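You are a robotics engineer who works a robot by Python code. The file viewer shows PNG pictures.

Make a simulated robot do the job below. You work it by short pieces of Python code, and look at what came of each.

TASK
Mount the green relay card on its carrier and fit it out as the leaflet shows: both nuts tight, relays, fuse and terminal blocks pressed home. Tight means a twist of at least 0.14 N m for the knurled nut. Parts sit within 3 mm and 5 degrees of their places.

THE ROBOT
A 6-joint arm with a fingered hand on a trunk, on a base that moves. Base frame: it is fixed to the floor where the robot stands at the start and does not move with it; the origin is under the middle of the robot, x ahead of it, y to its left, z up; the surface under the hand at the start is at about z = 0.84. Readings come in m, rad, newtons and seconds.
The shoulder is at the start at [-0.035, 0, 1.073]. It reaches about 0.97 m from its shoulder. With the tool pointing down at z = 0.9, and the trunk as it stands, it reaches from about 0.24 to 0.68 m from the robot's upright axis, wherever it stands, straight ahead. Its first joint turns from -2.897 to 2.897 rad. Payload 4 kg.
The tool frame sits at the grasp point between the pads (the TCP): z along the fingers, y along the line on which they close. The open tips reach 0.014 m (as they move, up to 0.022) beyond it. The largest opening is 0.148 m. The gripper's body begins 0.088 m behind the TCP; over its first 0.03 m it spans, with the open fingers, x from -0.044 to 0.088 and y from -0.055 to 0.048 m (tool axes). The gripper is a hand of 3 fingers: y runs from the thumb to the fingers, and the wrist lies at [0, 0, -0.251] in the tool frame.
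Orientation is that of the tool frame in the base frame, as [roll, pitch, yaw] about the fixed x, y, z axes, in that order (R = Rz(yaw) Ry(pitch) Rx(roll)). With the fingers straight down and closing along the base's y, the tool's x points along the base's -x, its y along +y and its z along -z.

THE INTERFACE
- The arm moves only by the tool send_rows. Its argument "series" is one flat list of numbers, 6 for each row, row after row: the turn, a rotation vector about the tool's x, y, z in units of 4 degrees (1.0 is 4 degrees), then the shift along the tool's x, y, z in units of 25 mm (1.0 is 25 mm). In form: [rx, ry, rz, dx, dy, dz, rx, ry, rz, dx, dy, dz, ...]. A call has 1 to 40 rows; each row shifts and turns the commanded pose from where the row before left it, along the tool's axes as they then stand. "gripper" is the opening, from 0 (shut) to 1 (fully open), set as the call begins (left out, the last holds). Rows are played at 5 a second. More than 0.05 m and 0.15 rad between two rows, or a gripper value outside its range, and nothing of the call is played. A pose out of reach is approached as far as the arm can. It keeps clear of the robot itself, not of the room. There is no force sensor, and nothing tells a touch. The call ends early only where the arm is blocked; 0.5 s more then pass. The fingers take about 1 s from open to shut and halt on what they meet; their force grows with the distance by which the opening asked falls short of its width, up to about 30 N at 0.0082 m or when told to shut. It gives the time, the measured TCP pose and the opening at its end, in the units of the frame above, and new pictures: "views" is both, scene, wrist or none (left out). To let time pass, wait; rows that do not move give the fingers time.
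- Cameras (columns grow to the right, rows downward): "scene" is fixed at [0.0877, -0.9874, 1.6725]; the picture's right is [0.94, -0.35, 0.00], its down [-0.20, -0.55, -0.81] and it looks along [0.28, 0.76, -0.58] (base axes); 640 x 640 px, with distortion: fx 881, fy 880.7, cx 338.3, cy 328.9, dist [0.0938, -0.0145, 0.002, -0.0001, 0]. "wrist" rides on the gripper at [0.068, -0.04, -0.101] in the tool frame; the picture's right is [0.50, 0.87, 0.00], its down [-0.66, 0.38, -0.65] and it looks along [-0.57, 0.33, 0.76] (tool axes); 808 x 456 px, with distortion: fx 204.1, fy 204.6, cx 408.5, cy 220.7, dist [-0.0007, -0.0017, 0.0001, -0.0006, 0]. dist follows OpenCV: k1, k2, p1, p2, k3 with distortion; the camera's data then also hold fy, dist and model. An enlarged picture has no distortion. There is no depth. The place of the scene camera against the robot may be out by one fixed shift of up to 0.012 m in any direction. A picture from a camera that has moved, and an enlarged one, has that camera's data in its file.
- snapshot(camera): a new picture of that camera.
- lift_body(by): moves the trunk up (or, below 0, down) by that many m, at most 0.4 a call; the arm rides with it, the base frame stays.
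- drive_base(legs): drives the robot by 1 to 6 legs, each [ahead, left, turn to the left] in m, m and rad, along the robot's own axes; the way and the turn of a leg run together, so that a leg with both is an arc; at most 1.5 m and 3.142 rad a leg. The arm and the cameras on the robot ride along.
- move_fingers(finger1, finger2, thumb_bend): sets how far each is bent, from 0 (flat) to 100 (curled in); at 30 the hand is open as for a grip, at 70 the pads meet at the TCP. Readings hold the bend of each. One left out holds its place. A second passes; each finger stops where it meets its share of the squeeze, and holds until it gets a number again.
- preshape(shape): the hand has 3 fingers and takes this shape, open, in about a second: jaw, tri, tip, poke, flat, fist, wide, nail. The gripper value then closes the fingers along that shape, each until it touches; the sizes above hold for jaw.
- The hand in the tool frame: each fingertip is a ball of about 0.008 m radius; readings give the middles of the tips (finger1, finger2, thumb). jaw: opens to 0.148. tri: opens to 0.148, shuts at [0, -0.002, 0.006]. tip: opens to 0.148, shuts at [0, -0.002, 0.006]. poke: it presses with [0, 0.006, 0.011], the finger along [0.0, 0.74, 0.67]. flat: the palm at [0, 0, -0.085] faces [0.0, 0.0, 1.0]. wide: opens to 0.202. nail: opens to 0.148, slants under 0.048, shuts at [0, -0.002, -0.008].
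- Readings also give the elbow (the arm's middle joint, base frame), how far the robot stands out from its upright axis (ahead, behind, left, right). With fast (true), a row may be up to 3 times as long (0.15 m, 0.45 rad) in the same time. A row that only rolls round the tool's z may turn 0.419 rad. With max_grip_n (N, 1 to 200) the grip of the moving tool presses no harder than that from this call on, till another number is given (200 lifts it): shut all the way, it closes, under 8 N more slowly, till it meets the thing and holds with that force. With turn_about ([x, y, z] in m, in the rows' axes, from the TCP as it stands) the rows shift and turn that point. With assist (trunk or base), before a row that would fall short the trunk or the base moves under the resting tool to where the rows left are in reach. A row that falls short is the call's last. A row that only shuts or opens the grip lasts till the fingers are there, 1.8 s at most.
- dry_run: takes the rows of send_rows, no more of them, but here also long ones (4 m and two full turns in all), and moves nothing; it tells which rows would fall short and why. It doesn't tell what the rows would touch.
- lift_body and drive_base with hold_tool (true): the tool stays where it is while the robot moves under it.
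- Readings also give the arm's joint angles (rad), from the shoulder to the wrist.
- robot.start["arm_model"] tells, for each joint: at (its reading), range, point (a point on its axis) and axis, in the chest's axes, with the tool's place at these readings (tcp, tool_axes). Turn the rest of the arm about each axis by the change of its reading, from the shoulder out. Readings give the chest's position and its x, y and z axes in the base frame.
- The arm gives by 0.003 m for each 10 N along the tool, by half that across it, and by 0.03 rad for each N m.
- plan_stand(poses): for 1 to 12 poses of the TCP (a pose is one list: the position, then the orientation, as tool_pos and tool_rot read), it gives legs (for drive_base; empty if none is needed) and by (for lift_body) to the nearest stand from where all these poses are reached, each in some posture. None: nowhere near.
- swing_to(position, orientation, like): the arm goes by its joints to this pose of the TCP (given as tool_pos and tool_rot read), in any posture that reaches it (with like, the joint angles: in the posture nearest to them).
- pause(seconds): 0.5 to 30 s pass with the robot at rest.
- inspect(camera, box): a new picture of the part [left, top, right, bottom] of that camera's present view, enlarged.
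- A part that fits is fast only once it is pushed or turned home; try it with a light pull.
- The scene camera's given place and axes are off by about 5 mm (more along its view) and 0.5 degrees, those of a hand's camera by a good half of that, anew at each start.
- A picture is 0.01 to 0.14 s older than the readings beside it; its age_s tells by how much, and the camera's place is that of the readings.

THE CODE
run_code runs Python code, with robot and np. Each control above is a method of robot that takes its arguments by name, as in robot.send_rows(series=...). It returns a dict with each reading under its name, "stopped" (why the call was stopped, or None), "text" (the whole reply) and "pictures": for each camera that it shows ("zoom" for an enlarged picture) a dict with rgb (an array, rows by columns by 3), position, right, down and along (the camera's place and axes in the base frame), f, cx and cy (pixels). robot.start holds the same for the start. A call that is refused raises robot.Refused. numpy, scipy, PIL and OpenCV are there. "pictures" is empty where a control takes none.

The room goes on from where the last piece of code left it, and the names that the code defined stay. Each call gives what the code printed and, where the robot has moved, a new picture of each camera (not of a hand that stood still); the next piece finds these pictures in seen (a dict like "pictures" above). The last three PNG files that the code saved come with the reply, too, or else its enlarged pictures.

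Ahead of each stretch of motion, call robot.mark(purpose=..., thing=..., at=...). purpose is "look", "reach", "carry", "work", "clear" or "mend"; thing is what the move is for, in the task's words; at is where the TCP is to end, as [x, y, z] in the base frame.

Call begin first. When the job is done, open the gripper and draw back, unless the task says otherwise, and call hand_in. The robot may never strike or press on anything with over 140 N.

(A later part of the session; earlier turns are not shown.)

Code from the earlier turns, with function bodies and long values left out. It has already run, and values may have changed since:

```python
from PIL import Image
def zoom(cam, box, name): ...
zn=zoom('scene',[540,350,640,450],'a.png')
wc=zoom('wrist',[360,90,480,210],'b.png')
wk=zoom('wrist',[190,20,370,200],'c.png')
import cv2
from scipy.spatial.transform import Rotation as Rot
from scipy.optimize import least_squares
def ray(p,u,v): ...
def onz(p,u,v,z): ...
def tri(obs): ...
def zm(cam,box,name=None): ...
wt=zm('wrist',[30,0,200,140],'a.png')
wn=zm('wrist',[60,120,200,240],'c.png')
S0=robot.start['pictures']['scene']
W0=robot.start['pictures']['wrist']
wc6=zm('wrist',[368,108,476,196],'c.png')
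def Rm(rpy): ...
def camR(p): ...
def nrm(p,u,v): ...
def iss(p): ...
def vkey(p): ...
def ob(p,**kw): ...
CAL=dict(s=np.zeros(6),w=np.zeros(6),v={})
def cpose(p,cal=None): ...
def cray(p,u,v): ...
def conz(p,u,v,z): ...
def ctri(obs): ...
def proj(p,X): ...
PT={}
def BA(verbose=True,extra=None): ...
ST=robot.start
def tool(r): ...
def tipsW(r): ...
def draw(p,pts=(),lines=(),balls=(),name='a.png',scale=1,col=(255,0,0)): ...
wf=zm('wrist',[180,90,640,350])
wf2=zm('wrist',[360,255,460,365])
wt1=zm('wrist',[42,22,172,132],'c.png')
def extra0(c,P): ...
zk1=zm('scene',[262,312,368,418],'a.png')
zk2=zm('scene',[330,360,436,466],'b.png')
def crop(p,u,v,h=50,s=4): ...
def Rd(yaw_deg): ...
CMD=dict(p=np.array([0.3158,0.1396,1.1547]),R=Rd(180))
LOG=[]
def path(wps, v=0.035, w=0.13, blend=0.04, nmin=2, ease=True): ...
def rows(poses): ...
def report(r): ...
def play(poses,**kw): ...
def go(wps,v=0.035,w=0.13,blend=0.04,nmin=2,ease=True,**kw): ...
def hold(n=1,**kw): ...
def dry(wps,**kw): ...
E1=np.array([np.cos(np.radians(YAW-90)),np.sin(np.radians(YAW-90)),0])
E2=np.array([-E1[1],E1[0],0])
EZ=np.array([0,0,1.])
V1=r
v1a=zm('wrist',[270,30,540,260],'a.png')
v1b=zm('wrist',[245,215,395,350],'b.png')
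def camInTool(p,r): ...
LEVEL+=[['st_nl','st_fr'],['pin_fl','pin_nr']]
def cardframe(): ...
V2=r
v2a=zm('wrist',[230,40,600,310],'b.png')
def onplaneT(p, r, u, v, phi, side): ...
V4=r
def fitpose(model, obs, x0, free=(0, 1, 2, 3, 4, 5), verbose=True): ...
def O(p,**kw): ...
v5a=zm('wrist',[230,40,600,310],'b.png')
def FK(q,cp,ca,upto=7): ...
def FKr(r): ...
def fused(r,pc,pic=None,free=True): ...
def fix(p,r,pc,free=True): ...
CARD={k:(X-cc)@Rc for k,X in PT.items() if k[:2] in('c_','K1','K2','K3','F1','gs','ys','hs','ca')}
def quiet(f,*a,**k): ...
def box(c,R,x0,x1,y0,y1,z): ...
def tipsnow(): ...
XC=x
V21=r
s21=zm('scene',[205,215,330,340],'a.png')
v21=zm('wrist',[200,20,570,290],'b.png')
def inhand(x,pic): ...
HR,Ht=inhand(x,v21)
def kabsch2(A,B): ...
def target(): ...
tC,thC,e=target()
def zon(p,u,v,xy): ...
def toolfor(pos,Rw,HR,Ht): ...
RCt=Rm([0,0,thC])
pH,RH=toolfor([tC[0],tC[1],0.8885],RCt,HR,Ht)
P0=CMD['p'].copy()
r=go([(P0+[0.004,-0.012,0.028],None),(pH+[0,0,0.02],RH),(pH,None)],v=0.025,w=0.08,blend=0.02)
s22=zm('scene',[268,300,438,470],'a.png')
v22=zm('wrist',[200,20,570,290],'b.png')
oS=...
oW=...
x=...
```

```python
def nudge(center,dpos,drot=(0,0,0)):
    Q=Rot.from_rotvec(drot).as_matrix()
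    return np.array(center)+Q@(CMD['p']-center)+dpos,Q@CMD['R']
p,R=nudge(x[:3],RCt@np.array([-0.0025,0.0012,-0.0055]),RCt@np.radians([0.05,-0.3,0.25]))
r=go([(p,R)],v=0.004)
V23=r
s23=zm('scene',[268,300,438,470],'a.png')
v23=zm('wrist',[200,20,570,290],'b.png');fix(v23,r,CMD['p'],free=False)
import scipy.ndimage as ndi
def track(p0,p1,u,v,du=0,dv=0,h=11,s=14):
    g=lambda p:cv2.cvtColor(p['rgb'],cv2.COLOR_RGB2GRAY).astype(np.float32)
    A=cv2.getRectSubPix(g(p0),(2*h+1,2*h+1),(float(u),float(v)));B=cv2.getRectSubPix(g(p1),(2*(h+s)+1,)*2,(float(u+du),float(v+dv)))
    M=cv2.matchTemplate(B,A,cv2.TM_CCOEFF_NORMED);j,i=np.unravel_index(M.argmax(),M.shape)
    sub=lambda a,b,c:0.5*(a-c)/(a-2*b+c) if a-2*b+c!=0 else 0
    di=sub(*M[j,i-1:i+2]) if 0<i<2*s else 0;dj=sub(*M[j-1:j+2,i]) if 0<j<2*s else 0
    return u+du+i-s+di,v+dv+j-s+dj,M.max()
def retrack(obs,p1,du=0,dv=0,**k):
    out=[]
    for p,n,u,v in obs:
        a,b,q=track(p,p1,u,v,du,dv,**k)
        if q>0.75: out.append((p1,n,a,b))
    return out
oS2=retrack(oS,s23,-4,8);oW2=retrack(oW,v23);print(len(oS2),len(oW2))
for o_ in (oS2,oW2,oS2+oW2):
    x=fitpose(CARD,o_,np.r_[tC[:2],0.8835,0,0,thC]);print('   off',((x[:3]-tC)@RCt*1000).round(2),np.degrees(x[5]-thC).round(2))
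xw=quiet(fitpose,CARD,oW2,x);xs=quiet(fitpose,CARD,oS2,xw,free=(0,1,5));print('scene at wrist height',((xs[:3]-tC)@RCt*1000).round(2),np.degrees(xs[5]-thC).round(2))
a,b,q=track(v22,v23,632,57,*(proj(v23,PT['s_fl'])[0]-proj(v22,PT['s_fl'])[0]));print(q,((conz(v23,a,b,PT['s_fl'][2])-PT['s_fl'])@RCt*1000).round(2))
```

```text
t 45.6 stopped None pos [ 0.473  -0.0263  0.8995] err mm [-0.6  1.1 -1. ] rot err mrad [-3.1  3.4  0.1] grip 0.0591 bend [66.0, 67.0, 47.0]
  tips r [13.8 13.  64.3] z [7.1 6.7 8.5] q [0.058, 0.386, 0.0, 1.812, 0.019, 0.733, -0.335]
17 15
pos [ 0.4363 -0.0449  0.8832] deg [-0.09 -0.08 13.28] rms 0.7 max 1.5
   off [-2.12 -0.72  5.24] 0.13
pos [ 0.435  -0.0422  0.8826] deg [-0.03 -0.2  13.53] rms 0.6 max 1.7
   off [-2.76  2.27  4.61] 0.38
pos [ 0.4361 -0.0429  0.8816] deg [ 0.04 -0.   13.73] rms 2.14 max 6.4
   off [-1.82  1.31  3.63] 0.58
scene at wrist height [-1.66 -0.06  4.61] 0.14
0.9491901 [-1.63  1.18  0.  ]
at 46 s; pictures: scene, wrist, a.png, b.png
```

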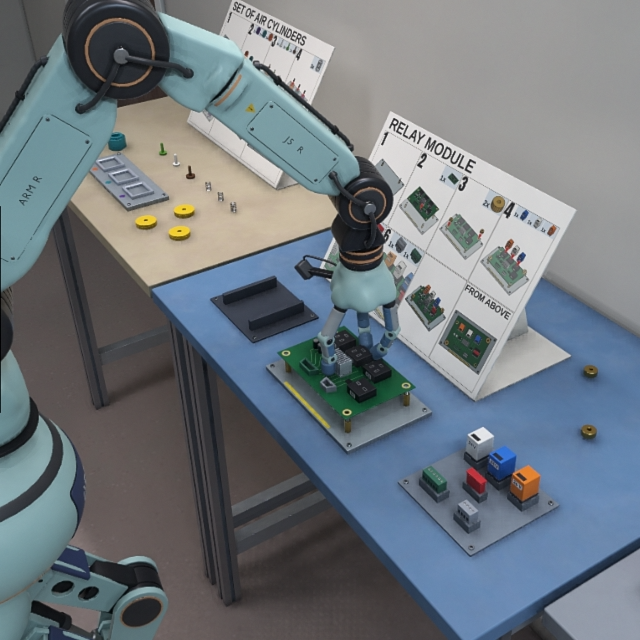

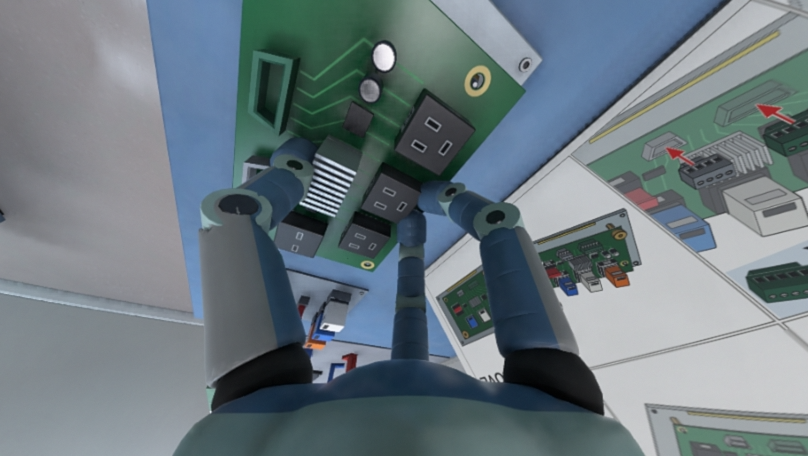

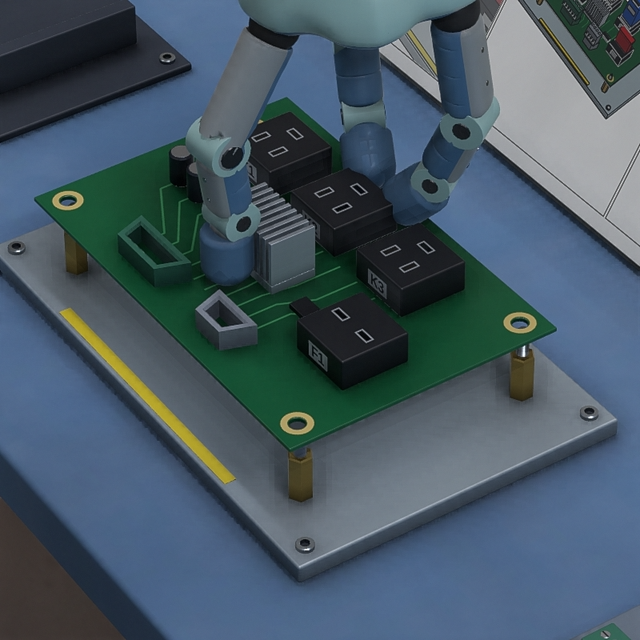

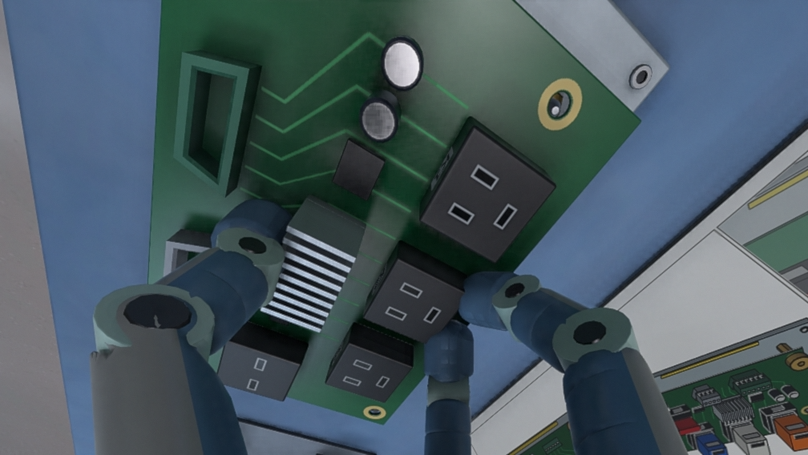

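```python
JI=[0,1,3,4,5,6]
def IK(p,R,q0,cp,ca):
    q0=np.array(q0,float)
    def res(d):
        q=q0.copy();q[JI]+=d;Rf,of,_=FK(q,cp,ca);return np.r_[(of-p)*10,Rot.from_matrix(Rf@R.T).as_rotvec()]
    s=least_squares(res,np.zeros(6));q=q0.copy();q[JI]+=s.x;return q,np.abs(s.fun).max()
prev=None
for p,R,r in LOG:
    qc,_=IK(p,R,r['joint angles'],r['chest position'],r['chest axes'])
    qr,_=IK(tool(r)[1],tool(r)[0],r['joint angles'],r['chest position'],r['chest axes'])
    if prev is not None and np.abs(qc-prev).max()>2e-4:
        print(r['time'],'dq',((qc-prev)[JI]*1000).round(0),'joint-cmd',((np.array(r['joint angles'])-qc)[JI]*1000).round(1),'tool-cmd',((qr-qc)[JI]*1000).round(1))
    prev=qc
```

```text
4.2 dq [ -14.  539.   14.  -31. -550. 1415.] joint-cmd [ 1.2 -3.1 -1.   5.7  3.5 -4.9] tool-cmd [-0.3  1.3 -2.4  5.2 -0.5 -4.9]
5.7 dq [   8.   79.   27.  -11. -106.    8.] joint-cmd [ 1.2 -4.   2.3  6.   1.1 -8.3] tool-cmd [ 1.6  1.1 -2.5  6.4 -0.4 -8.1]
7.2 dq [ 0.  3.  1. -1. -5.  0.] joint-cmd [ 0.8 -2.5  1.2  5.5  0.8 -6.7] tool-cmd [ 3.1  3.  -3.1  6.6 -1.7 -9.7]
8.7 dq [ -5. -54. -13.   8.  67.  -6.] joint-cmd [ 2.5 -2.1  0.9  5.7 -0.4 -7.4] tool-cmd [ 0.3 -1.8 -1.6  5.9  1.8 -6.3]
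12.1 dq [ -7.  13.  23.  -6. -35.  15.] joint-cmd [ 0.9 -3.1  3.8  3.8 -2.2 -5. ] tool-cmd [ 1.4 -1.1  5.8  2.4 -5.8 -4.2]
15.5 dq [ -5. -53. -17.   7.  69.  -6.] joint-cmd [ 2.9 -4.3  1.4  4.5 -1.5 -7.2] tool-cmd [ 2.8 -0.5  2.3  5.1 -4.8 -7.7]
17.4 dq [ -7.  63.  -5.  -9. -58. -71.] joint-cmd [ 1.3 -2.5  0.9  5.2  2.1 -7.8] tool-cmd [ 2.1 -1.  -2.5  7.3  3.9 -8.6]
19.1 dq [ 0. -0.  0.  0. -0. -0.] joint-cmd [ 1.  -2.3  0.6  6.1  0.3 -9.4] tool-cmd [ 1.6 -2.4 -0.4  6.4  1.2 -7.4]
20.6 dq [ -5. -52. -17.   7.  69.  -6.] joint-cmd [ 1.1 -2.7  1.8  4.9 -0.5 -6.8] tool-cmd [ 2.3 -2.1  1.1  5.8 -0.7 -7.2]
24.5 dq [   47.   -10.    31.     8.   -25. -1317.] joint-cmd [ 0.7 -1.4  4.9  4.3 -5.  -5.6] tool-cmd [-0.2 -2.9  9.  -0.  -8.5  1.3]
25.8 dq [  6.  49.   7.  -5. -57.   2.] joint-cmd [ 4.  -3.5  5.6  5.6 -4.5 -5.9] tool-cmd [ 1.  -3.6  3.8  4.9 -4.3 -5.1]
27.1 dq [-0.  1. -2. -0.  1.  0.] joint-cmd [  5.3 -11.6  12.1  14.9 -14.2 -15.4] tool-cmd [  4.3  -9.5  10.9  15.  -15.6 -16. ]
28.3 dq [ -1. -16.  -2.   2.  18.  -2.] joint-cmd [ 1.2 -1.   2.4  0.6  0.3  0.6] tool-cmd [ 1.9  1.   0.2  2.4 -2.  -2. ]
33.9 dq [ -37.   29. -136.    4.  109. 1949.] joint-cmd [ 0.3 -0.7 -1.1  0.1  3.9  0.9] tool-cmd [ 0.1  1.6 -2.2 -4.2  1.9  2. ]
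37.3 dq [  2.  49.  21.  -7. -70.   8.] joint-cmd [ 1.4 -1.1 -0.6 -0.1  3.6 -3.2] tool-cmd [ 3.3  3.6 -3.   1.6  2.4 -7. ]
38.0 dq [-3.  2. -6. -0.  4.  3.] joint-cmd [ 1.2 -1.4 -0.7  0.1  4.7 -3.8] tool-cmd [ 0.8  3.9 -6.4  1.5  5.6 -4.7]
39.1 dq [ 0.  1. -1.  0.  0. -0.] joint-cmd [-1.  -3.9  2.1 -3.1  3.4  1.5] tool-cmd [-3.3  1.2 -3.6 -4.   3.2  3.3]
41.4 dq [ -2. -18.  -4.   2.  21.  -1.] joint-cmd [-1.3 -1.2  0.7 -2.   1.4  0.9] tool-cmd [-1.4  0.9  3.9 -4.3 -4.1  2.1]
44.5 dq [  531.   -73.    54.   128.   -44. -1213.] joint-cmd [  1.3   2.6 -10.7  -3.5   8.    3.2] tool-cmd [ 0.8  5.5 -9.1 -2.9  8.   5.8]
45.6 dq [  0.   1.  18.   5. -24.  -8.] joint-cmd [ 0.1  0.7 -2.  -6.   5.8  4.4] tool-cmd [-3.9  1.9  0.  -6.2  1.2  8.2]
at 46 s; pictures: none, as the robot has not moved
```

```python
p,R=nudge(x[:3],RCt@np.array([0.0012,-0.0005,0]),np.radians([0,0,-0.15]))
r=play([(p,R),(p-[0,0,0.001],R),(p-[0,0,0.003],R),(p-[0,0,0.005],R),(p-[0,0,0.006],R)])
V24=r;print(r['fingertips'])
s24=zm('scene',[268,300,438,470],'a.png')
v24=zm('wrist',[200,20,570,290],'b.png');fix(v24,r,CMD['p'],free=False)
oS3=retrack(oS2,s24,2,12);oW3=retrack(oW2,v24);print(len(oS3),len(oW3))
for o_ in (oS3,oW3,oS3+oW3):
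    x=fitpose(CARD,o_,np.r_[tC[:2],0.877,0,0,thC]);print('   off',((x[:3]-tC)@RCt*1000).round(2),np.degrees(x[5]-thC).round(2))
```

```text
t 46.9 stopped None pos [ 0.4759 -0.0269  0.894 ] err mm [ 1.   0.8 -0.5] rot err mrad [-3.1  3.4  2.8] grip 0.0591 bend [66.0, 66.0, 47.0]
  tips r [13.9 13.  64.3] z [6.8 6.7 8.5] q [0.056, 0.4, 0.0, 1.808, 0.019, 0.721, -0.332]
[[0.0106, 0.009, 0.0068], [-0.0097, 0.0086, 0.0067], [0.0, -0.0643, 0.0085]]
16 15
pos [ 0.4384 -0.0444  0.8767] deg [-0.84 -0.26 13.  ] rms 0.76 max 1.7
   off [ 0.04 -0.7  -1.27] -0.15
pos [ 0.4378 -0.0431  0.8762] deg [-0.29 -0.46 13.23] rms 0.66 max 1.6
   off [-0.28  0.74 -1.71] 0.08
pos [ 0.4383 -0.0434  0.8758] deg [-0.68 -0.3  13.26] rms 1.22 max 3.7
   off [ 0.14  0.3  -2.11] 0.1
at 47 s; pictures: scene, wrist, a.png, b.png
```

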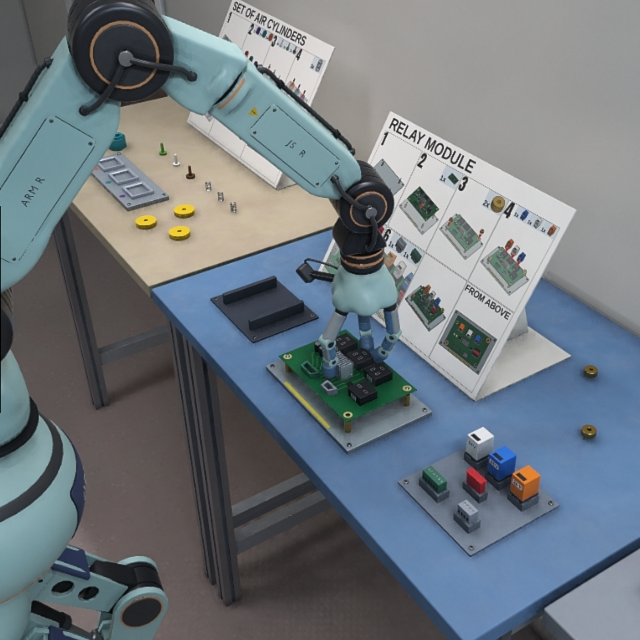

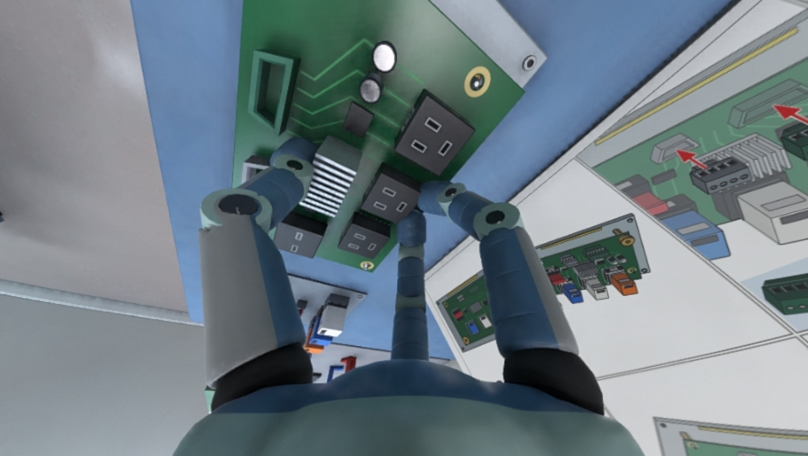

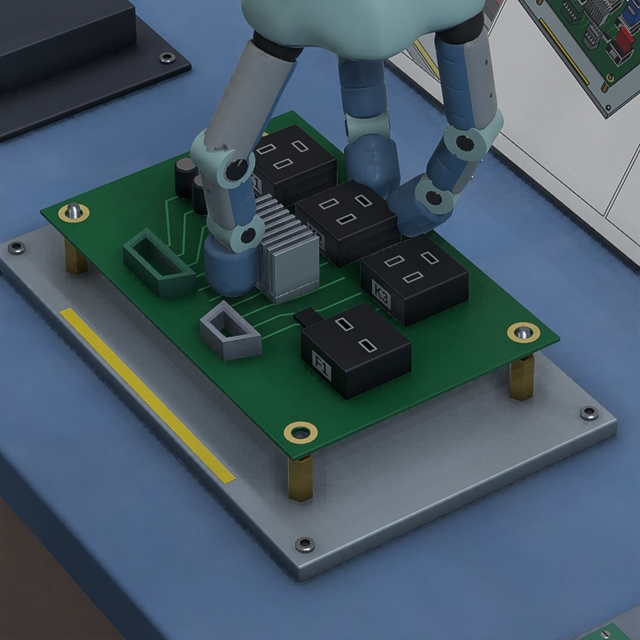

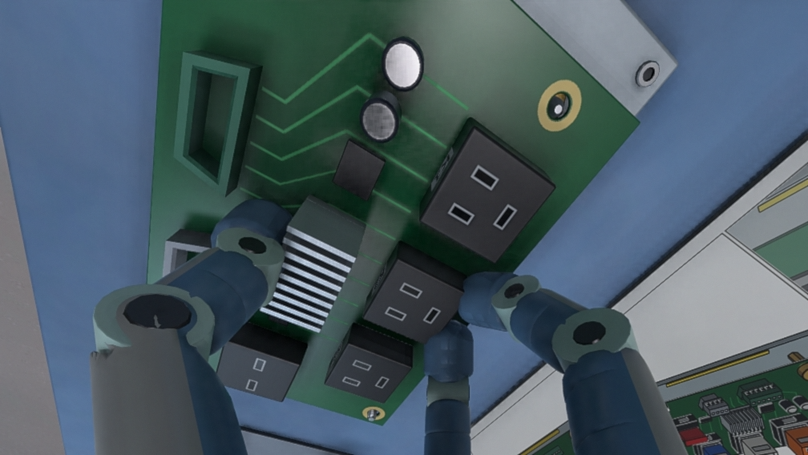

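```python
r=go([(CMD['p']-[0,0,0.009],None)],v=0.003)
V25=r;print(r['fingertips'])
s25=zm('scene',[268,300,438,470],'a.png')
v25=zm('wrist',[200,20,570,290],'b.png');fix(v25,r,CMD['p'],free=False)
oS4=retrack([o for o in oS3 if o[1][:3]!='c_h'],s25,0,15);oW4=retrack([o for o in oW3 if o[1][:3]!='c_h'],v25);print(len(oS4),len(oW4))
for o_ in (oS4,oW4,oS4+oW4):
    x=fitpose(CARD,o_,np.r_[tC[:2],0.870,0,0,thC]);print('   off',((x[:3]-tC)@RCt*1000).round(2),np.degrees(x[5]-thC).round(2))
```

```text
t 48.0 stopped None pos [ 0.4747 -0.0283  0.8885] err mm [-0.2 -0.6  3. ] rot err mrad [-3.6  5.3  3.7] grip 0.0591 bend [66.0, 66.0, 47.0]
  tips r [13.9 13.  64.3] z [6.8 6.7 8.5] q [0.058, 0.412, 0.0, 1.81, 0.019, 0.71, -0.333]
[[0.0106, 0.009, 0.0068], [-0.0097, 0.0086, 0.0067], [0.0, -0.0643, 0.0085]]
14 13
pos [ 0.437  -0.0469  0.8723] deg [-0.24 -0.27 12.95] rms 0.75 max 1.6
   off [-1.86 -2.78 -5.6 ] -0.2
pos [ 0.4368 -0.0439  0.8713] deg [-0.17 -0.31 13.32] rms 0.59 max 1.6
   off [-1.42  0.14 -6.67] 0.16
pos [ 0.4374 -0.0445  0.8704] deg [-0.25 -0.18 13.22] rms 1.42 max 5.8
   off [-0.96 -0.57 -7.54] 0.07
at 48 s; pictures: scene, wrist, a.png, b.png
```

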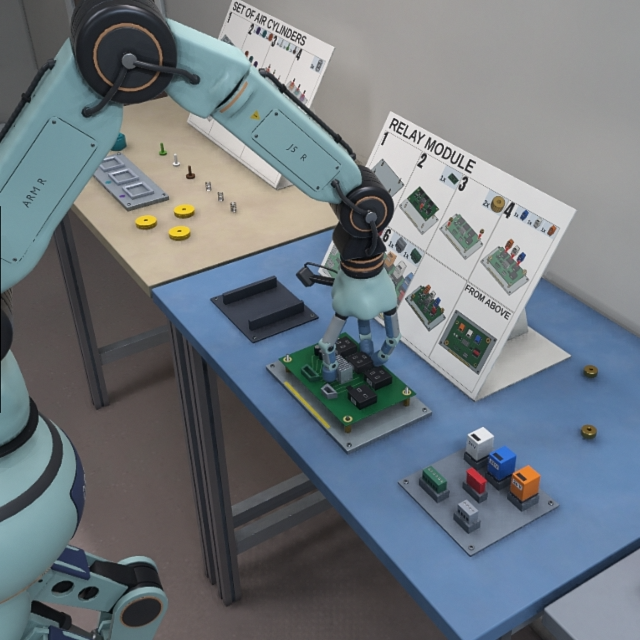

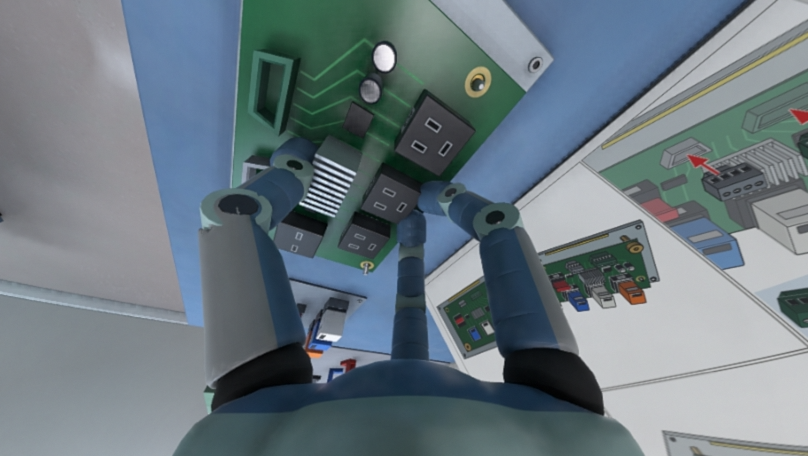

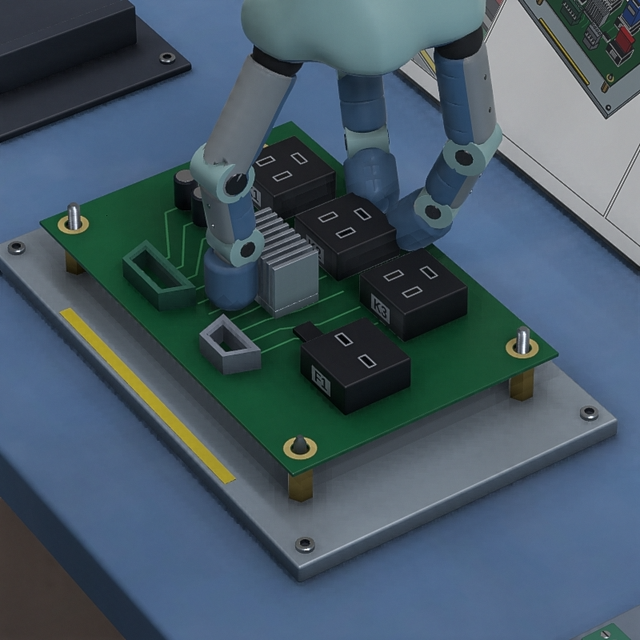

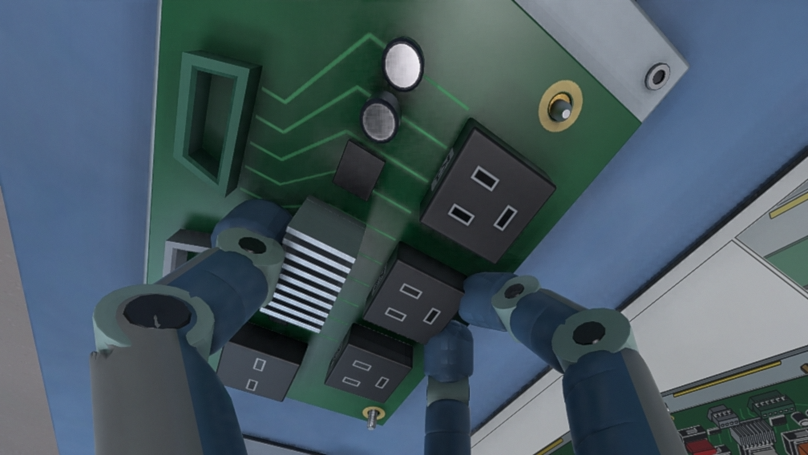

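```python
zk1b=zm('scene',[262,312,368,418]);zk2b=zm('scene',[330,360,436,466])
ims=[]
for a,b,k in [(zk1,zk1b,'st_nl'),(zk2,zk2b,'pin_nr'),(zk2,zk2b,'st_fr')]:
    uv=proj(a,PT[k]-[0,0,.008])[0];col=[]
    for p in (a,b):
        im=crop(p,*uv,45,4).copy()
        for z in (0.868,0.870,PT[k][2]):
            q=(proj(p,np.r_[PT[k][:2],z])[0]-uv.astype(int)+45+0.5)*4
            cv2.line(im,(int(q[0])-90,int(q[1])),(int(q[0])+90,int(q[1])),(255,0,0),1)
        col.append(im)
    ims.append(np.vstack(col))
Image.fromarray(np.hstack(ims)).save('a.png')
```

```text
at 48 s; pictures: a.png
```

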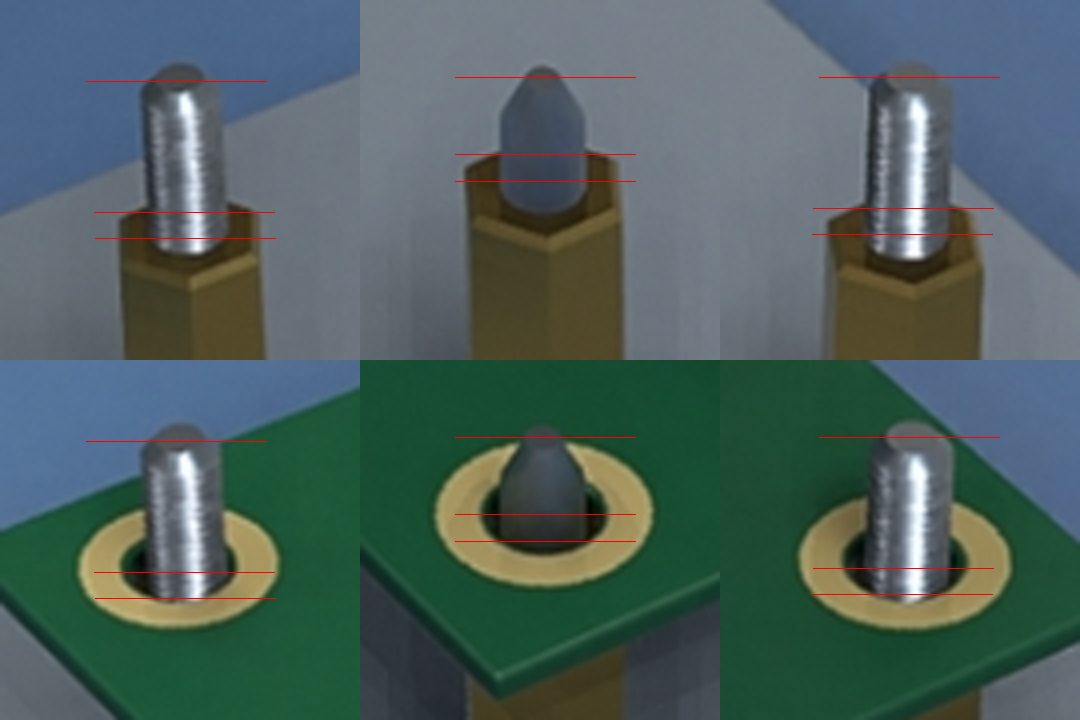

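```python
zN=PT['nutA'][2]
nA=PT['nutA'].copy();nB=conz(zn,328,122,zN);print(nA,nB)
def EE(X): return np.array([X[0]*E1[0]+X[1]*E1[1],X[0]*E2[0]+X[1]*E2[1],X[2]]).round(4)
zt_=0.8415
for nm,u,v in [('leaf bl',319,271),('leaf br',476,400),('foot',571,355),('table corner',152,290),('edge',470,638),('right edge',548,604),('right edge2',639,540)]:
    print(nm,EE(conz(S0,u,v,zt_)))
fix(W0,ST,LOG[0][0])
print('tr',EE(ctri([(S0,576,209),(W0,149,317)])[0]),'nutA',EE(nA),'nutB',EE(nB))
for nm,u,v in [('chest front',83,490),('chest low',70,540),('knee',167,605),('shoulder',26,320),('neck',37,420)]:
    o,d=cray(S0,u,v);print(nm,o+d*(0-o[1])/d[1])
for n in (nA,nB):
    r=robot.dry_run(series=rows([(CMD['p']+[0,0,0.1],CMD['R']),(n+[0,0,0.1],Rd(180)),(n+[0,0,0.002],Rd(180))]));print(r['text'])
poses=[list(n+[0,0,0.002])+[3.1416,0,3.1416] for n in (nA,nB)]
print(robot.plan_stand(poses=[[float(a) for a in p] for p in poses])['text'])
```

```text
[ 0.7132 -0.2506  0.8538] [ 0.7894 -0.1388  0.8538]
leaf bl [0.5617 0.1628 0.8415]
leaf br [ 0.5615 -0.2637  0.8415]
foot [ 0.7515 -0.2622  0.8415]
table corner [0.2907 0.2719 0.8415]
edge [ 0.299  -0.56    0.8415]
right edge [ 0.3993 -0.5739  0.8415]
right edge2 [ 0.5539 -0.5662  0.8415]
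tr [ 0.7058 -0.2646  1.1068] nutA [ 0.6382 -0.4052  0.8538] nutB [ 0.7377 -0.3134  0.8538]
chest front [0.0496 0.     0.7391]
chest low [ 0.0157 -0.      0.6476]
knee [0.1348 0.     0.4392]
shoulder [0.0335 0.     1.0422]
neck [0.0149 0.     0.8839]
would fall short: row 2, 3 (row 2: the arm is stretched; short by 0.086 m and 0.349 rad; no clear posture reaches the last pose from here; it does with the base 0.2 m ahead and 0.0 to the left; it does with the tool turned by [0.0, -0.524, 0.0] rad about the base axes; with assist the robot looks for a place from which the rows are in reach)
fingertips at the last pose, as now bent (base frame): [[0.704, -0.241, 0.849], [0.724, -0.241, 0.849], [0.714, -0.314, 0.848]]
would fall short: row 2, 3 (row 2: the arm is stretched; short by 0.125 m and 0.489 rad; no clear posture reaches the last pose from here; it does with the base 0.2 m ahead and 0.0 to the left; with assist the robot looks for a place from which the rows are in reach)
fingertips at the last pose, as now bent (base frame): [[0.78, -0.13, 0.849], [0.8, -0.13, 0.849], [0.79, -0.203, 0.848]]
legs: [[0.3, 0.0, 0.0]]
by: -0.1
at 48 s; pictures: scene, wrist
```

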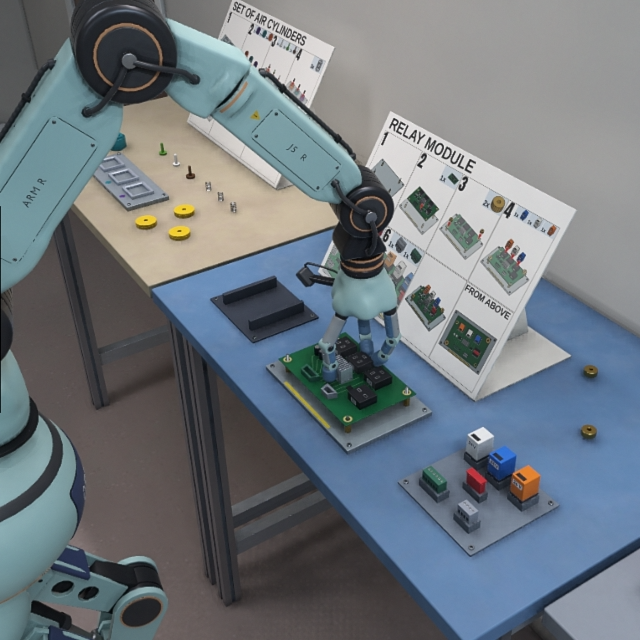

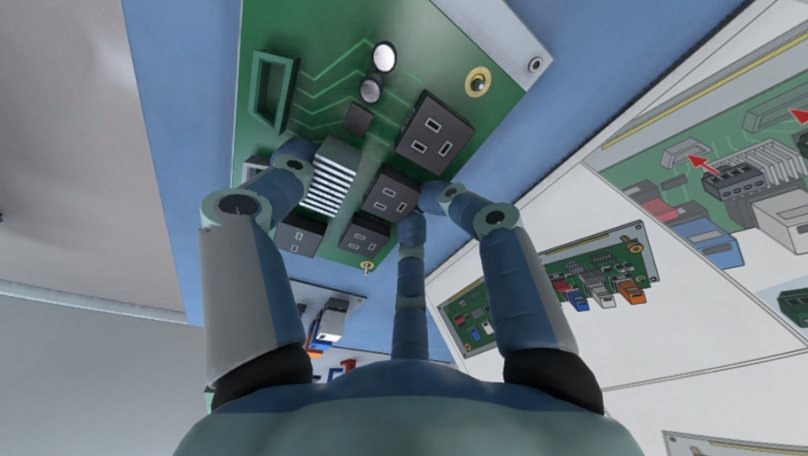

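```python
sw=zm('scene',[280,140,440,300])
Rf,of,pts=FKr(V25)
wr=pts[5];ax=np.cross(pts[4]-pts[3],[0,0,1.]);ax/=np.linalg.norm(ax)
print(pts,ax)
t=np.linspace(0,2*np.pi,30)[:,None];u=np.cross(ax,EZ)
L=[list(wr+s*ax+0.036*(np.cos(t)*u+np.sin(t)*EZ)) for s in(0.04,-0.04)]
draw(sw,lines=L,pts=[wr,wr+0.04*ax],name='a.png',scale=1.3)
o,d=cray(sw,*( (371-280)*4,(217-140)*4));print(((o+d*((wr-o)@u)/(d@u))-wr)@np.array([ax,u,EZ]).T)
print('gusset',EE(conz(S0,527,330,0.843)),EE(conz(S0,500,346,0.843)))
sl=zm('scene',[470,190,640,460],'b.png')
```

```text
[[-0.0637 -0.0008  0.9085]
 [-0.0355 -0.0008  1.0737]
 [ 0.026  -0.0034  1.1676]
 [ 0.2015 -0.0115  1.3657]
 [ 0.3046 -0.018   1.3108]
 [ 0.4645 -0.0287  1.1389]
 [ 0.4673 -0.0287  1.069 ]] [-0.0624 -0.9981  0.    ]
[0.0486 0.     0.0027]
gusset [ 0.7401 -0.1777  0.843 ] [ 0.6761 -0.1861  0.843 ]
at 48 s; pictures: a.png, b.png
```

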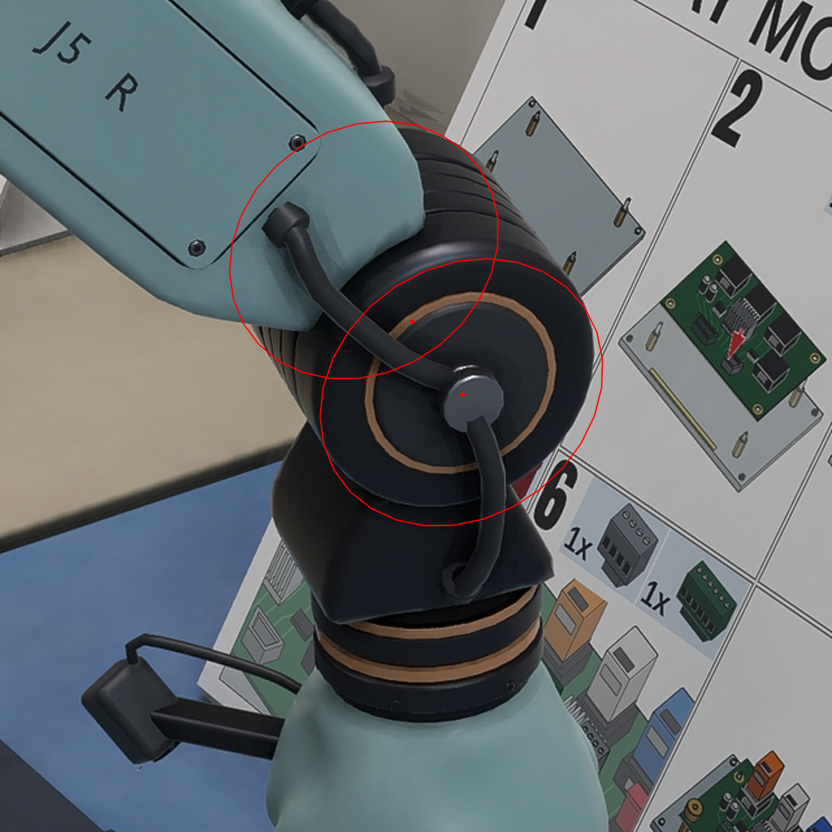

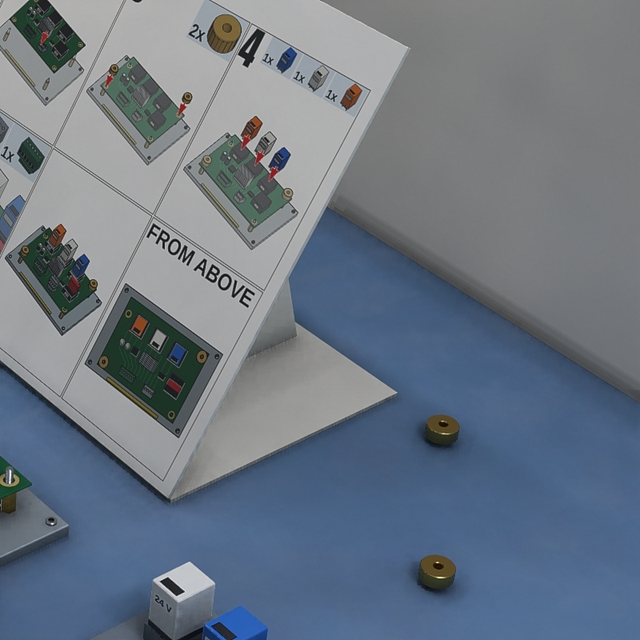

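```python
robot.mark(purpose='clear',thing='green relay card',at=[float(a) for a in CMD['p']+0.003*E1+[0,0,0.035]])
r=report(robot.move_fingers(thumb_bend=37));print(r['fingertips'])
P0=CMD['p'].copy()
r=play([(P0+[0,0,0.002]+0.001*E1,CMD['R']),(P0+[0,0,0.003]+0.003*E1,CMD['R']),(P0+[0,0,0.005]+0.003*E1,CMD['R'])])
print(r['fingertips'])
v26=zm('wrist',[200,20,570,290],'b.png');fix(v26,r,CMD['p'],free=False)
s26=zm('scene',[268,300,438,470],'a.png')
```

```text
t 49.3 stopped None pos [ 0.4777 -0.0261  0.8866] err mm [2.8 1.6 1.1] rot err mrad [-3.5  1.2  5.8] grip 0.0723 bend [68.0, 67.0, 35.0]
  tips r [12.  12.9 79.6] z [6.6 7.2 5.4] q [0.056, 0.415, 0.0, 1.808, 0.019, 0.705, -0.335]
[[0.0098, 0.0069, 0.0066], [-0.0103, 0.0078, 0.0072], [-0.001, -0.0796, 0.0054]]
t 50.4 stopped None pos [ 0.4788 -0.0268  0.891 ] err mm [1.  0.2 0.5] rot err mrad [-3.8  2.2  1.8] grip 0.0778 bend [68.0, 66.0, 33.0]
  tips r [11.  15.4 87. ] z [4.7 6.  4.7] q [0.054, 0.412, 0.0, 1.798, 0.017, 0.721, -0.332]
[[0.0094, 0.0058, 0.0047], [-0.014, 0.0063, 0.006], [0.0, -0.087, 0.0047]]
at 50 s; pictures: scene, wrist, b.png, a.png
```

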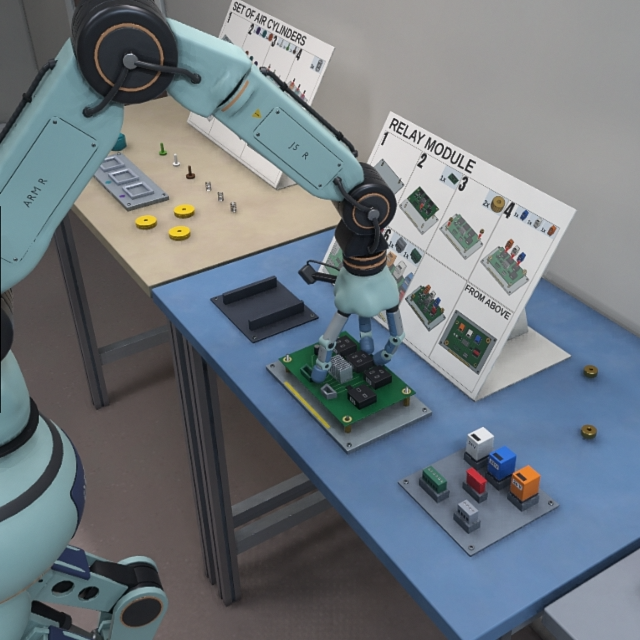

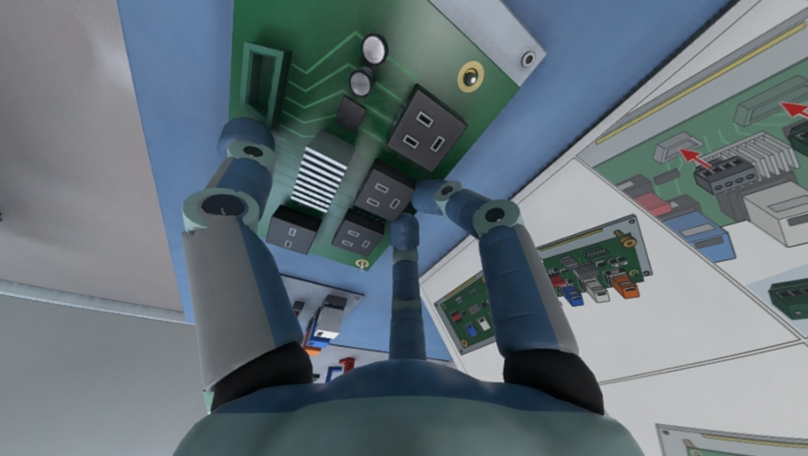

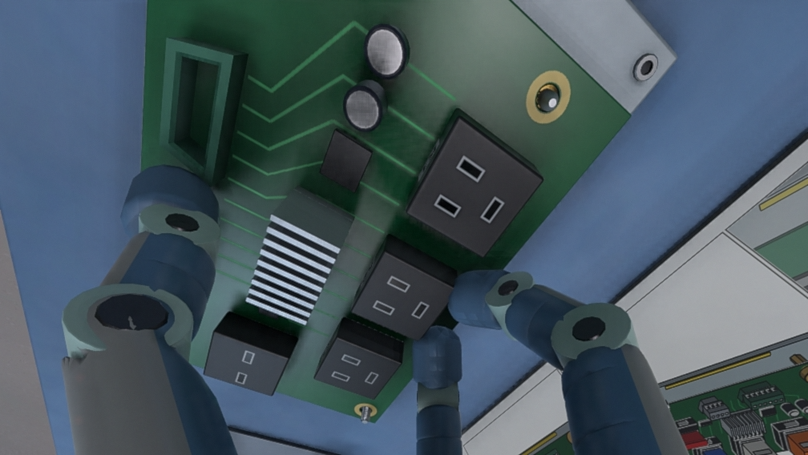

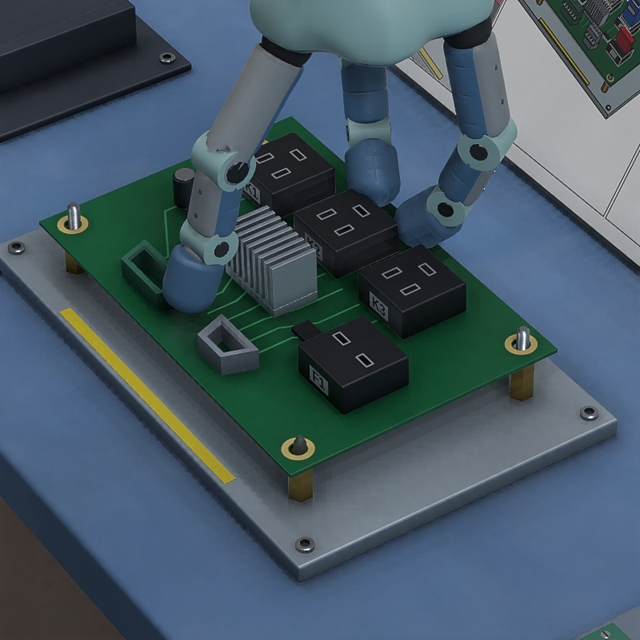

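```python
P0=CMD['p'].copy()
r=go([(P0+0.002*E1+[0,0,0.003],None),(P0+0.002*E1+[0,0,0.035],None)],v=0.014,blend=0.002)
th=np.radians(13.05);dB=0.11*E1-0.19*E2
rel=Rm([0,0,-th])@(nA-dB);rel[2]=0.945;print(rel)
robot.mark(purpose='reach',thing='knurled nut',at=[float(a) for a in nA+[0,0,0.003]])
r=go([(np.r_[(CMD['p'][:2]*0.6+rel[:2]*0.4)-[0.01,0],0.955],None),(rel,Rd(100))],v=0.035,gripper=0.2)
V27=r
print(r['text'])
s27=zm('scene',[268,300,438,470],'a.png')
```

```text
t 51.9 stopped None pos [ 0.4802 -0.0264  0.9246] err mm [ 0.4  0.2 -0.9] rot err mrad [-2.4  4.6  0.8] grip 0.0609 bend [70.0, 68.0, 38.0]
  tips r [ 8.  11.5 72.8] z [4.6 6.1 5.5] q [0.056, 0.36, 0.0, 1.77, 0.017, 0.803, -0.33]
[ 0.5282 -0.2152  0.945 ]
t 54.0 stopped None pos [ 0.5267 -0.2155  0.945 ] err mm [-1.5 -0.3  0. ] rot err mrad [-0.5 -2.7 -2.3] grip 0.0393 bend [59.0, 59.0, 60.0]
  tips r [27.3 28.  27.9] z [6.3 6.2 6.6] q [0.386, 0.576, 0.0, 1.328, 0.073, 1.082, -0.588]
time: 54.0
tool_pos: [0.5267, -0.2155, 0.945]
tool_rot: [3.139, 0.001, 1.743]
grip_width: 0.0393
shape: wide
bend: [59.0, 59.0, 60.0]
fingertips: [[0.0237, 0.0135, 0.0063], [-0.0243, 0.014, 0.0062], [-0.0004, -0.0279, 0.0066]]
joint angles: [0.386, 0.576, 0.0, 1.328, 0.073, 1.082, -0.588]
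elbow: [0.2301, -0.0863, 1.3247]
joints allow a turn about the tool's z of: [3.491, -2.269]
trunk travel left (down, up): [-0.225, 0.092]
robot x, y, heading: [-0.0007, 0.0035, 0.003]
stands out: [0.581, 0.302, 0.355, 0.274]
chest position: [-0.0648, -0.0007, 1.0786]
chest axes: [[0.9857, 0.0, -0.1686], [0.0, 1.0, -0.0001], [0.1686, 0.0001, 0.9857]]
at 54 s; pictures: scene, wrist, a.png
```

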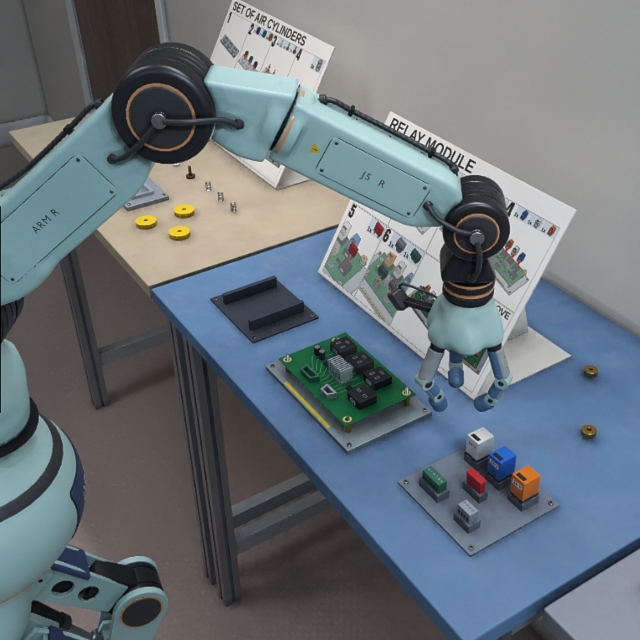

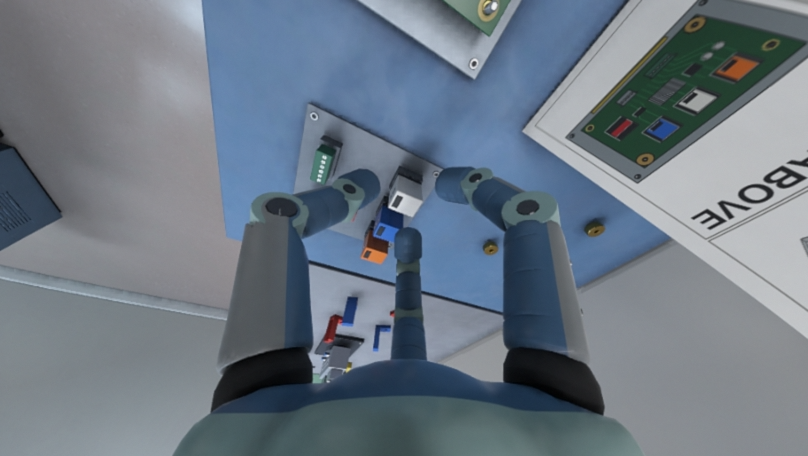

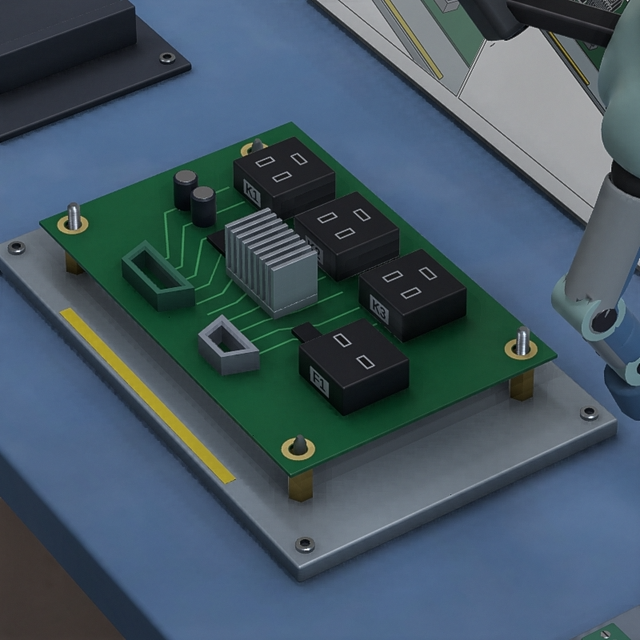

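```python
v27a=zm('wrist',[290,95,460,275],'a.png');fix(v27a,V27,CMD['p'],free=False)
v27b=zm('wrist',[470,190,630,280],'b.png');fix(v27b,V27,CMD['p'],free=False)
v27c=zm('wrist',[400,0,540,90],'c.png');fix(v27c,V27,CMD['p'],free=False)
for k in ['t_nl','g_s1','g_s6','w_win','b_win','o_win','w_nl','w_nr','w_fl']: print(k,proj(v27a,PT[k])[0].round(0),end='; ')
print(proj(v27b,nA),proj(v27b,nB),proj(v27c,PT['s_fr']),proj(v27c,PT['st_fr']))
```

```text
t_nl [253.  59.]; g_s1 [279. 163.]; g_s6 [264. 220.]; w_win [462. 274.]; b_win [420. 347.]; o_win [386. 406.]; w_nl [461. 246.]; w_nr [439. 288.]; w_fl [527. 273.]; [[108.1708 310.352 ]] [[639.4567 216.2138]] [[422.5609 336.582 ]] [[529.4192  48.1325]]
at 54 s; pictures: a.png, b.png, c.png
```

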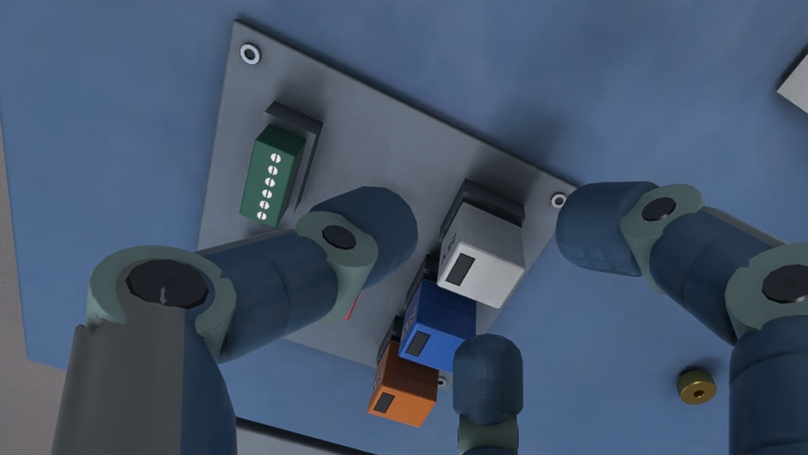

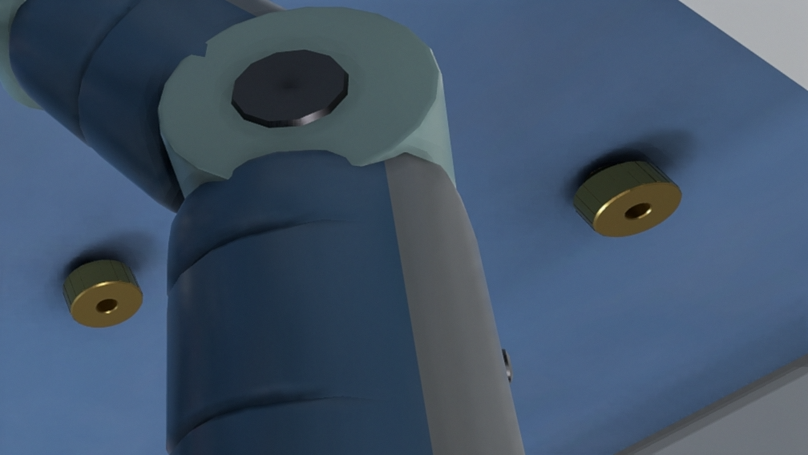

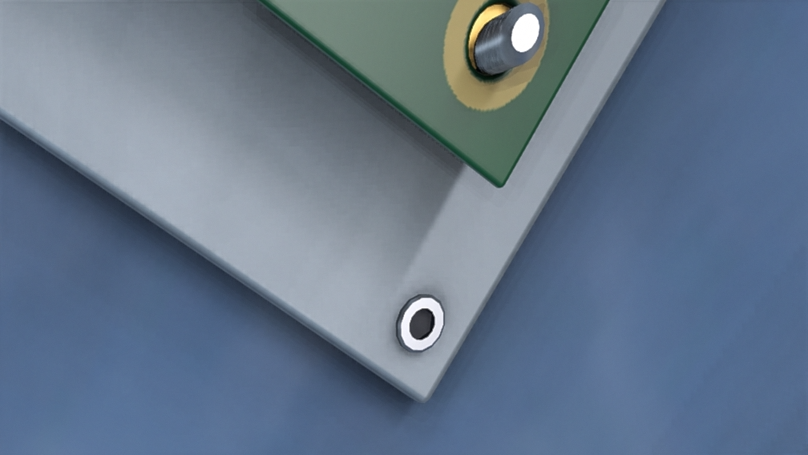

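```python
for p in (wc,wc6,wk,wt,wt1,wn,wf,wf2,W0): fix(p,ST,LOG[0][0],free=False)
for p in (v1a,v1b): fix(p,V1,LOG[1][0],free=False)
fix(v2a,V2,LOG[2][0],free=False);fix(v5a,V4,LOG[4][0],free=False)
ob(v27a,t_nl=(250,54),g_s1=(276,158),g_s6=(262,215),w_win=(460,269),b_win=(418,343),o_win=(384,402),t_fl=(559,200))
ob(wt1,t_fl=(710,443))
ob(v27b,nutA=(106,305),nutB=(637,211));ob(zn,nutB=(328,122))
ob(v27c,s_fr=(421,323),st_fr=(525,32))
LEVEL+=[['nutA','nutB']]
CAL['v']={};VS=np.array([0.0015]*3+[0.0008]*3)
BA(extra=extra0)
for k in ['st_nl','st_fr','pin_fl','pin_nr','nutA','nutB','w_win','b_win','o_win','g_s1','y_s1','t_nl']: print(k,PT[k])
a,l=np.linalg.solve(np.array([[np.sin(th)/th,-(1-np.cos(th))/th],[(1-np.cos(th))/th,np.sin(th)/th]]),dB[:2]-[-0.0007,0.0035]);print(a,l)
r=robot.drive_base(legs=[[float(a),float(l),float(th)]])
print(r['text'])
```

```text
rms px 0.47 worst [('gs_nr', 1, np.float64(3.4)), ('pin_fl', 1, np.float64(2.4)), ('gs_fl', 4, np.float64(2.3)), ('pin_fl', 2, np.float64(1.9)), ('ys_nl', 3, np.float64(1.8))]
scene [ 2.5578 -9.8711  7.5968  0.9969 -2.1121  8.2746] +- [1.4429 1.8161 1.6884 2.4736 2.7644 2.8689]
wrist [-1.3524  0.2395  4.9517  0.8179  0.2132 -0.0868] +- [1.4697 1.7009 1.7793 0.8562 1.7153 1.924 ]
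 view [0.247  0.1005 1.2547] [ 0.09  0.13 -0.79  0.07 -0.27  0.19]
 view [0.3534 0.269  0.9952] [ 0.23  0.23  0.05  0.23 -0.04  0.49]
 view [0.3541 0.2686 0.9668] [-0.18 -0.69  2.    0.23 -0.1  -0.15]
 view [0.3547 0.2703 1.0128] [ 0.11 -0.18  0.2  -0.65  0.07 -0.31]
 view [ 0.4759 -0.1542  1.0459] [-0.45  0.54 -0.57  0.17  0.37 -0.21]
pt sd mm [0.9853 1.0265 2.5106]
st_nl [0.3707 0.0232 0.8806]
st_fr [ 0.5046 -0.1101  0.8804]
pin_fl [0.4549 0.043  0.8763]
pin_nr [ 0.4072 -0.1325  0.8762]
nutA [ 0.712  -0.2503  0.8543]
nutB [ 0.7881 -0.139   0.8543]
w_win [ 0.5404 -0.2461  0.8908]
b_win [ 0.5501 -0.2873  0.8908]
o_win [ 0.5594 -0.3285  0.8909]
g_s1 [ 0.469  -0.2599  0.8726]
y_s1 [ 0.4847 -0.3272  0.8728]
t_nl [ 0.4442 -0.2457  0.8461]
0.13146014922211677 -0.18021537467499618
time: 56.5
tool_pos: [0.7127, -0.2521, 0.9472]
tool_rot: [3.14, 0.0, 1.972]
grip_width: 0.0393
shape: wide
bend: [59.0, 59.0, 60.0]
fingertips: [[0.0237, 0.0135, 0.0063], [-0.0243, 0.014, 0.0062], [-0.0004, -0.0279, 0.0066]]
joint angles: [0.384, 0.574, 0.0, 1.33, 0.073, 1.08, -0.588]
elbow: [0.3959, -0.1972, 1.3254]
trunk travel left (down, up): [-0.225, 0.092]
robot x, y, heading: [0.149, -0.1643, 0.23]
stands out: [0.581, 0.302, 0.354, 0.274]
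chest position: [0.0895, -0.1772, 1.0777]
chest axes: [[0.9597, 0.2246, -0.1688], [-0.2278, 0.9737, 0.0002], [0.1644, 0.0383, 0.9856]]
at 56 s; pictures: scene, wrist
```

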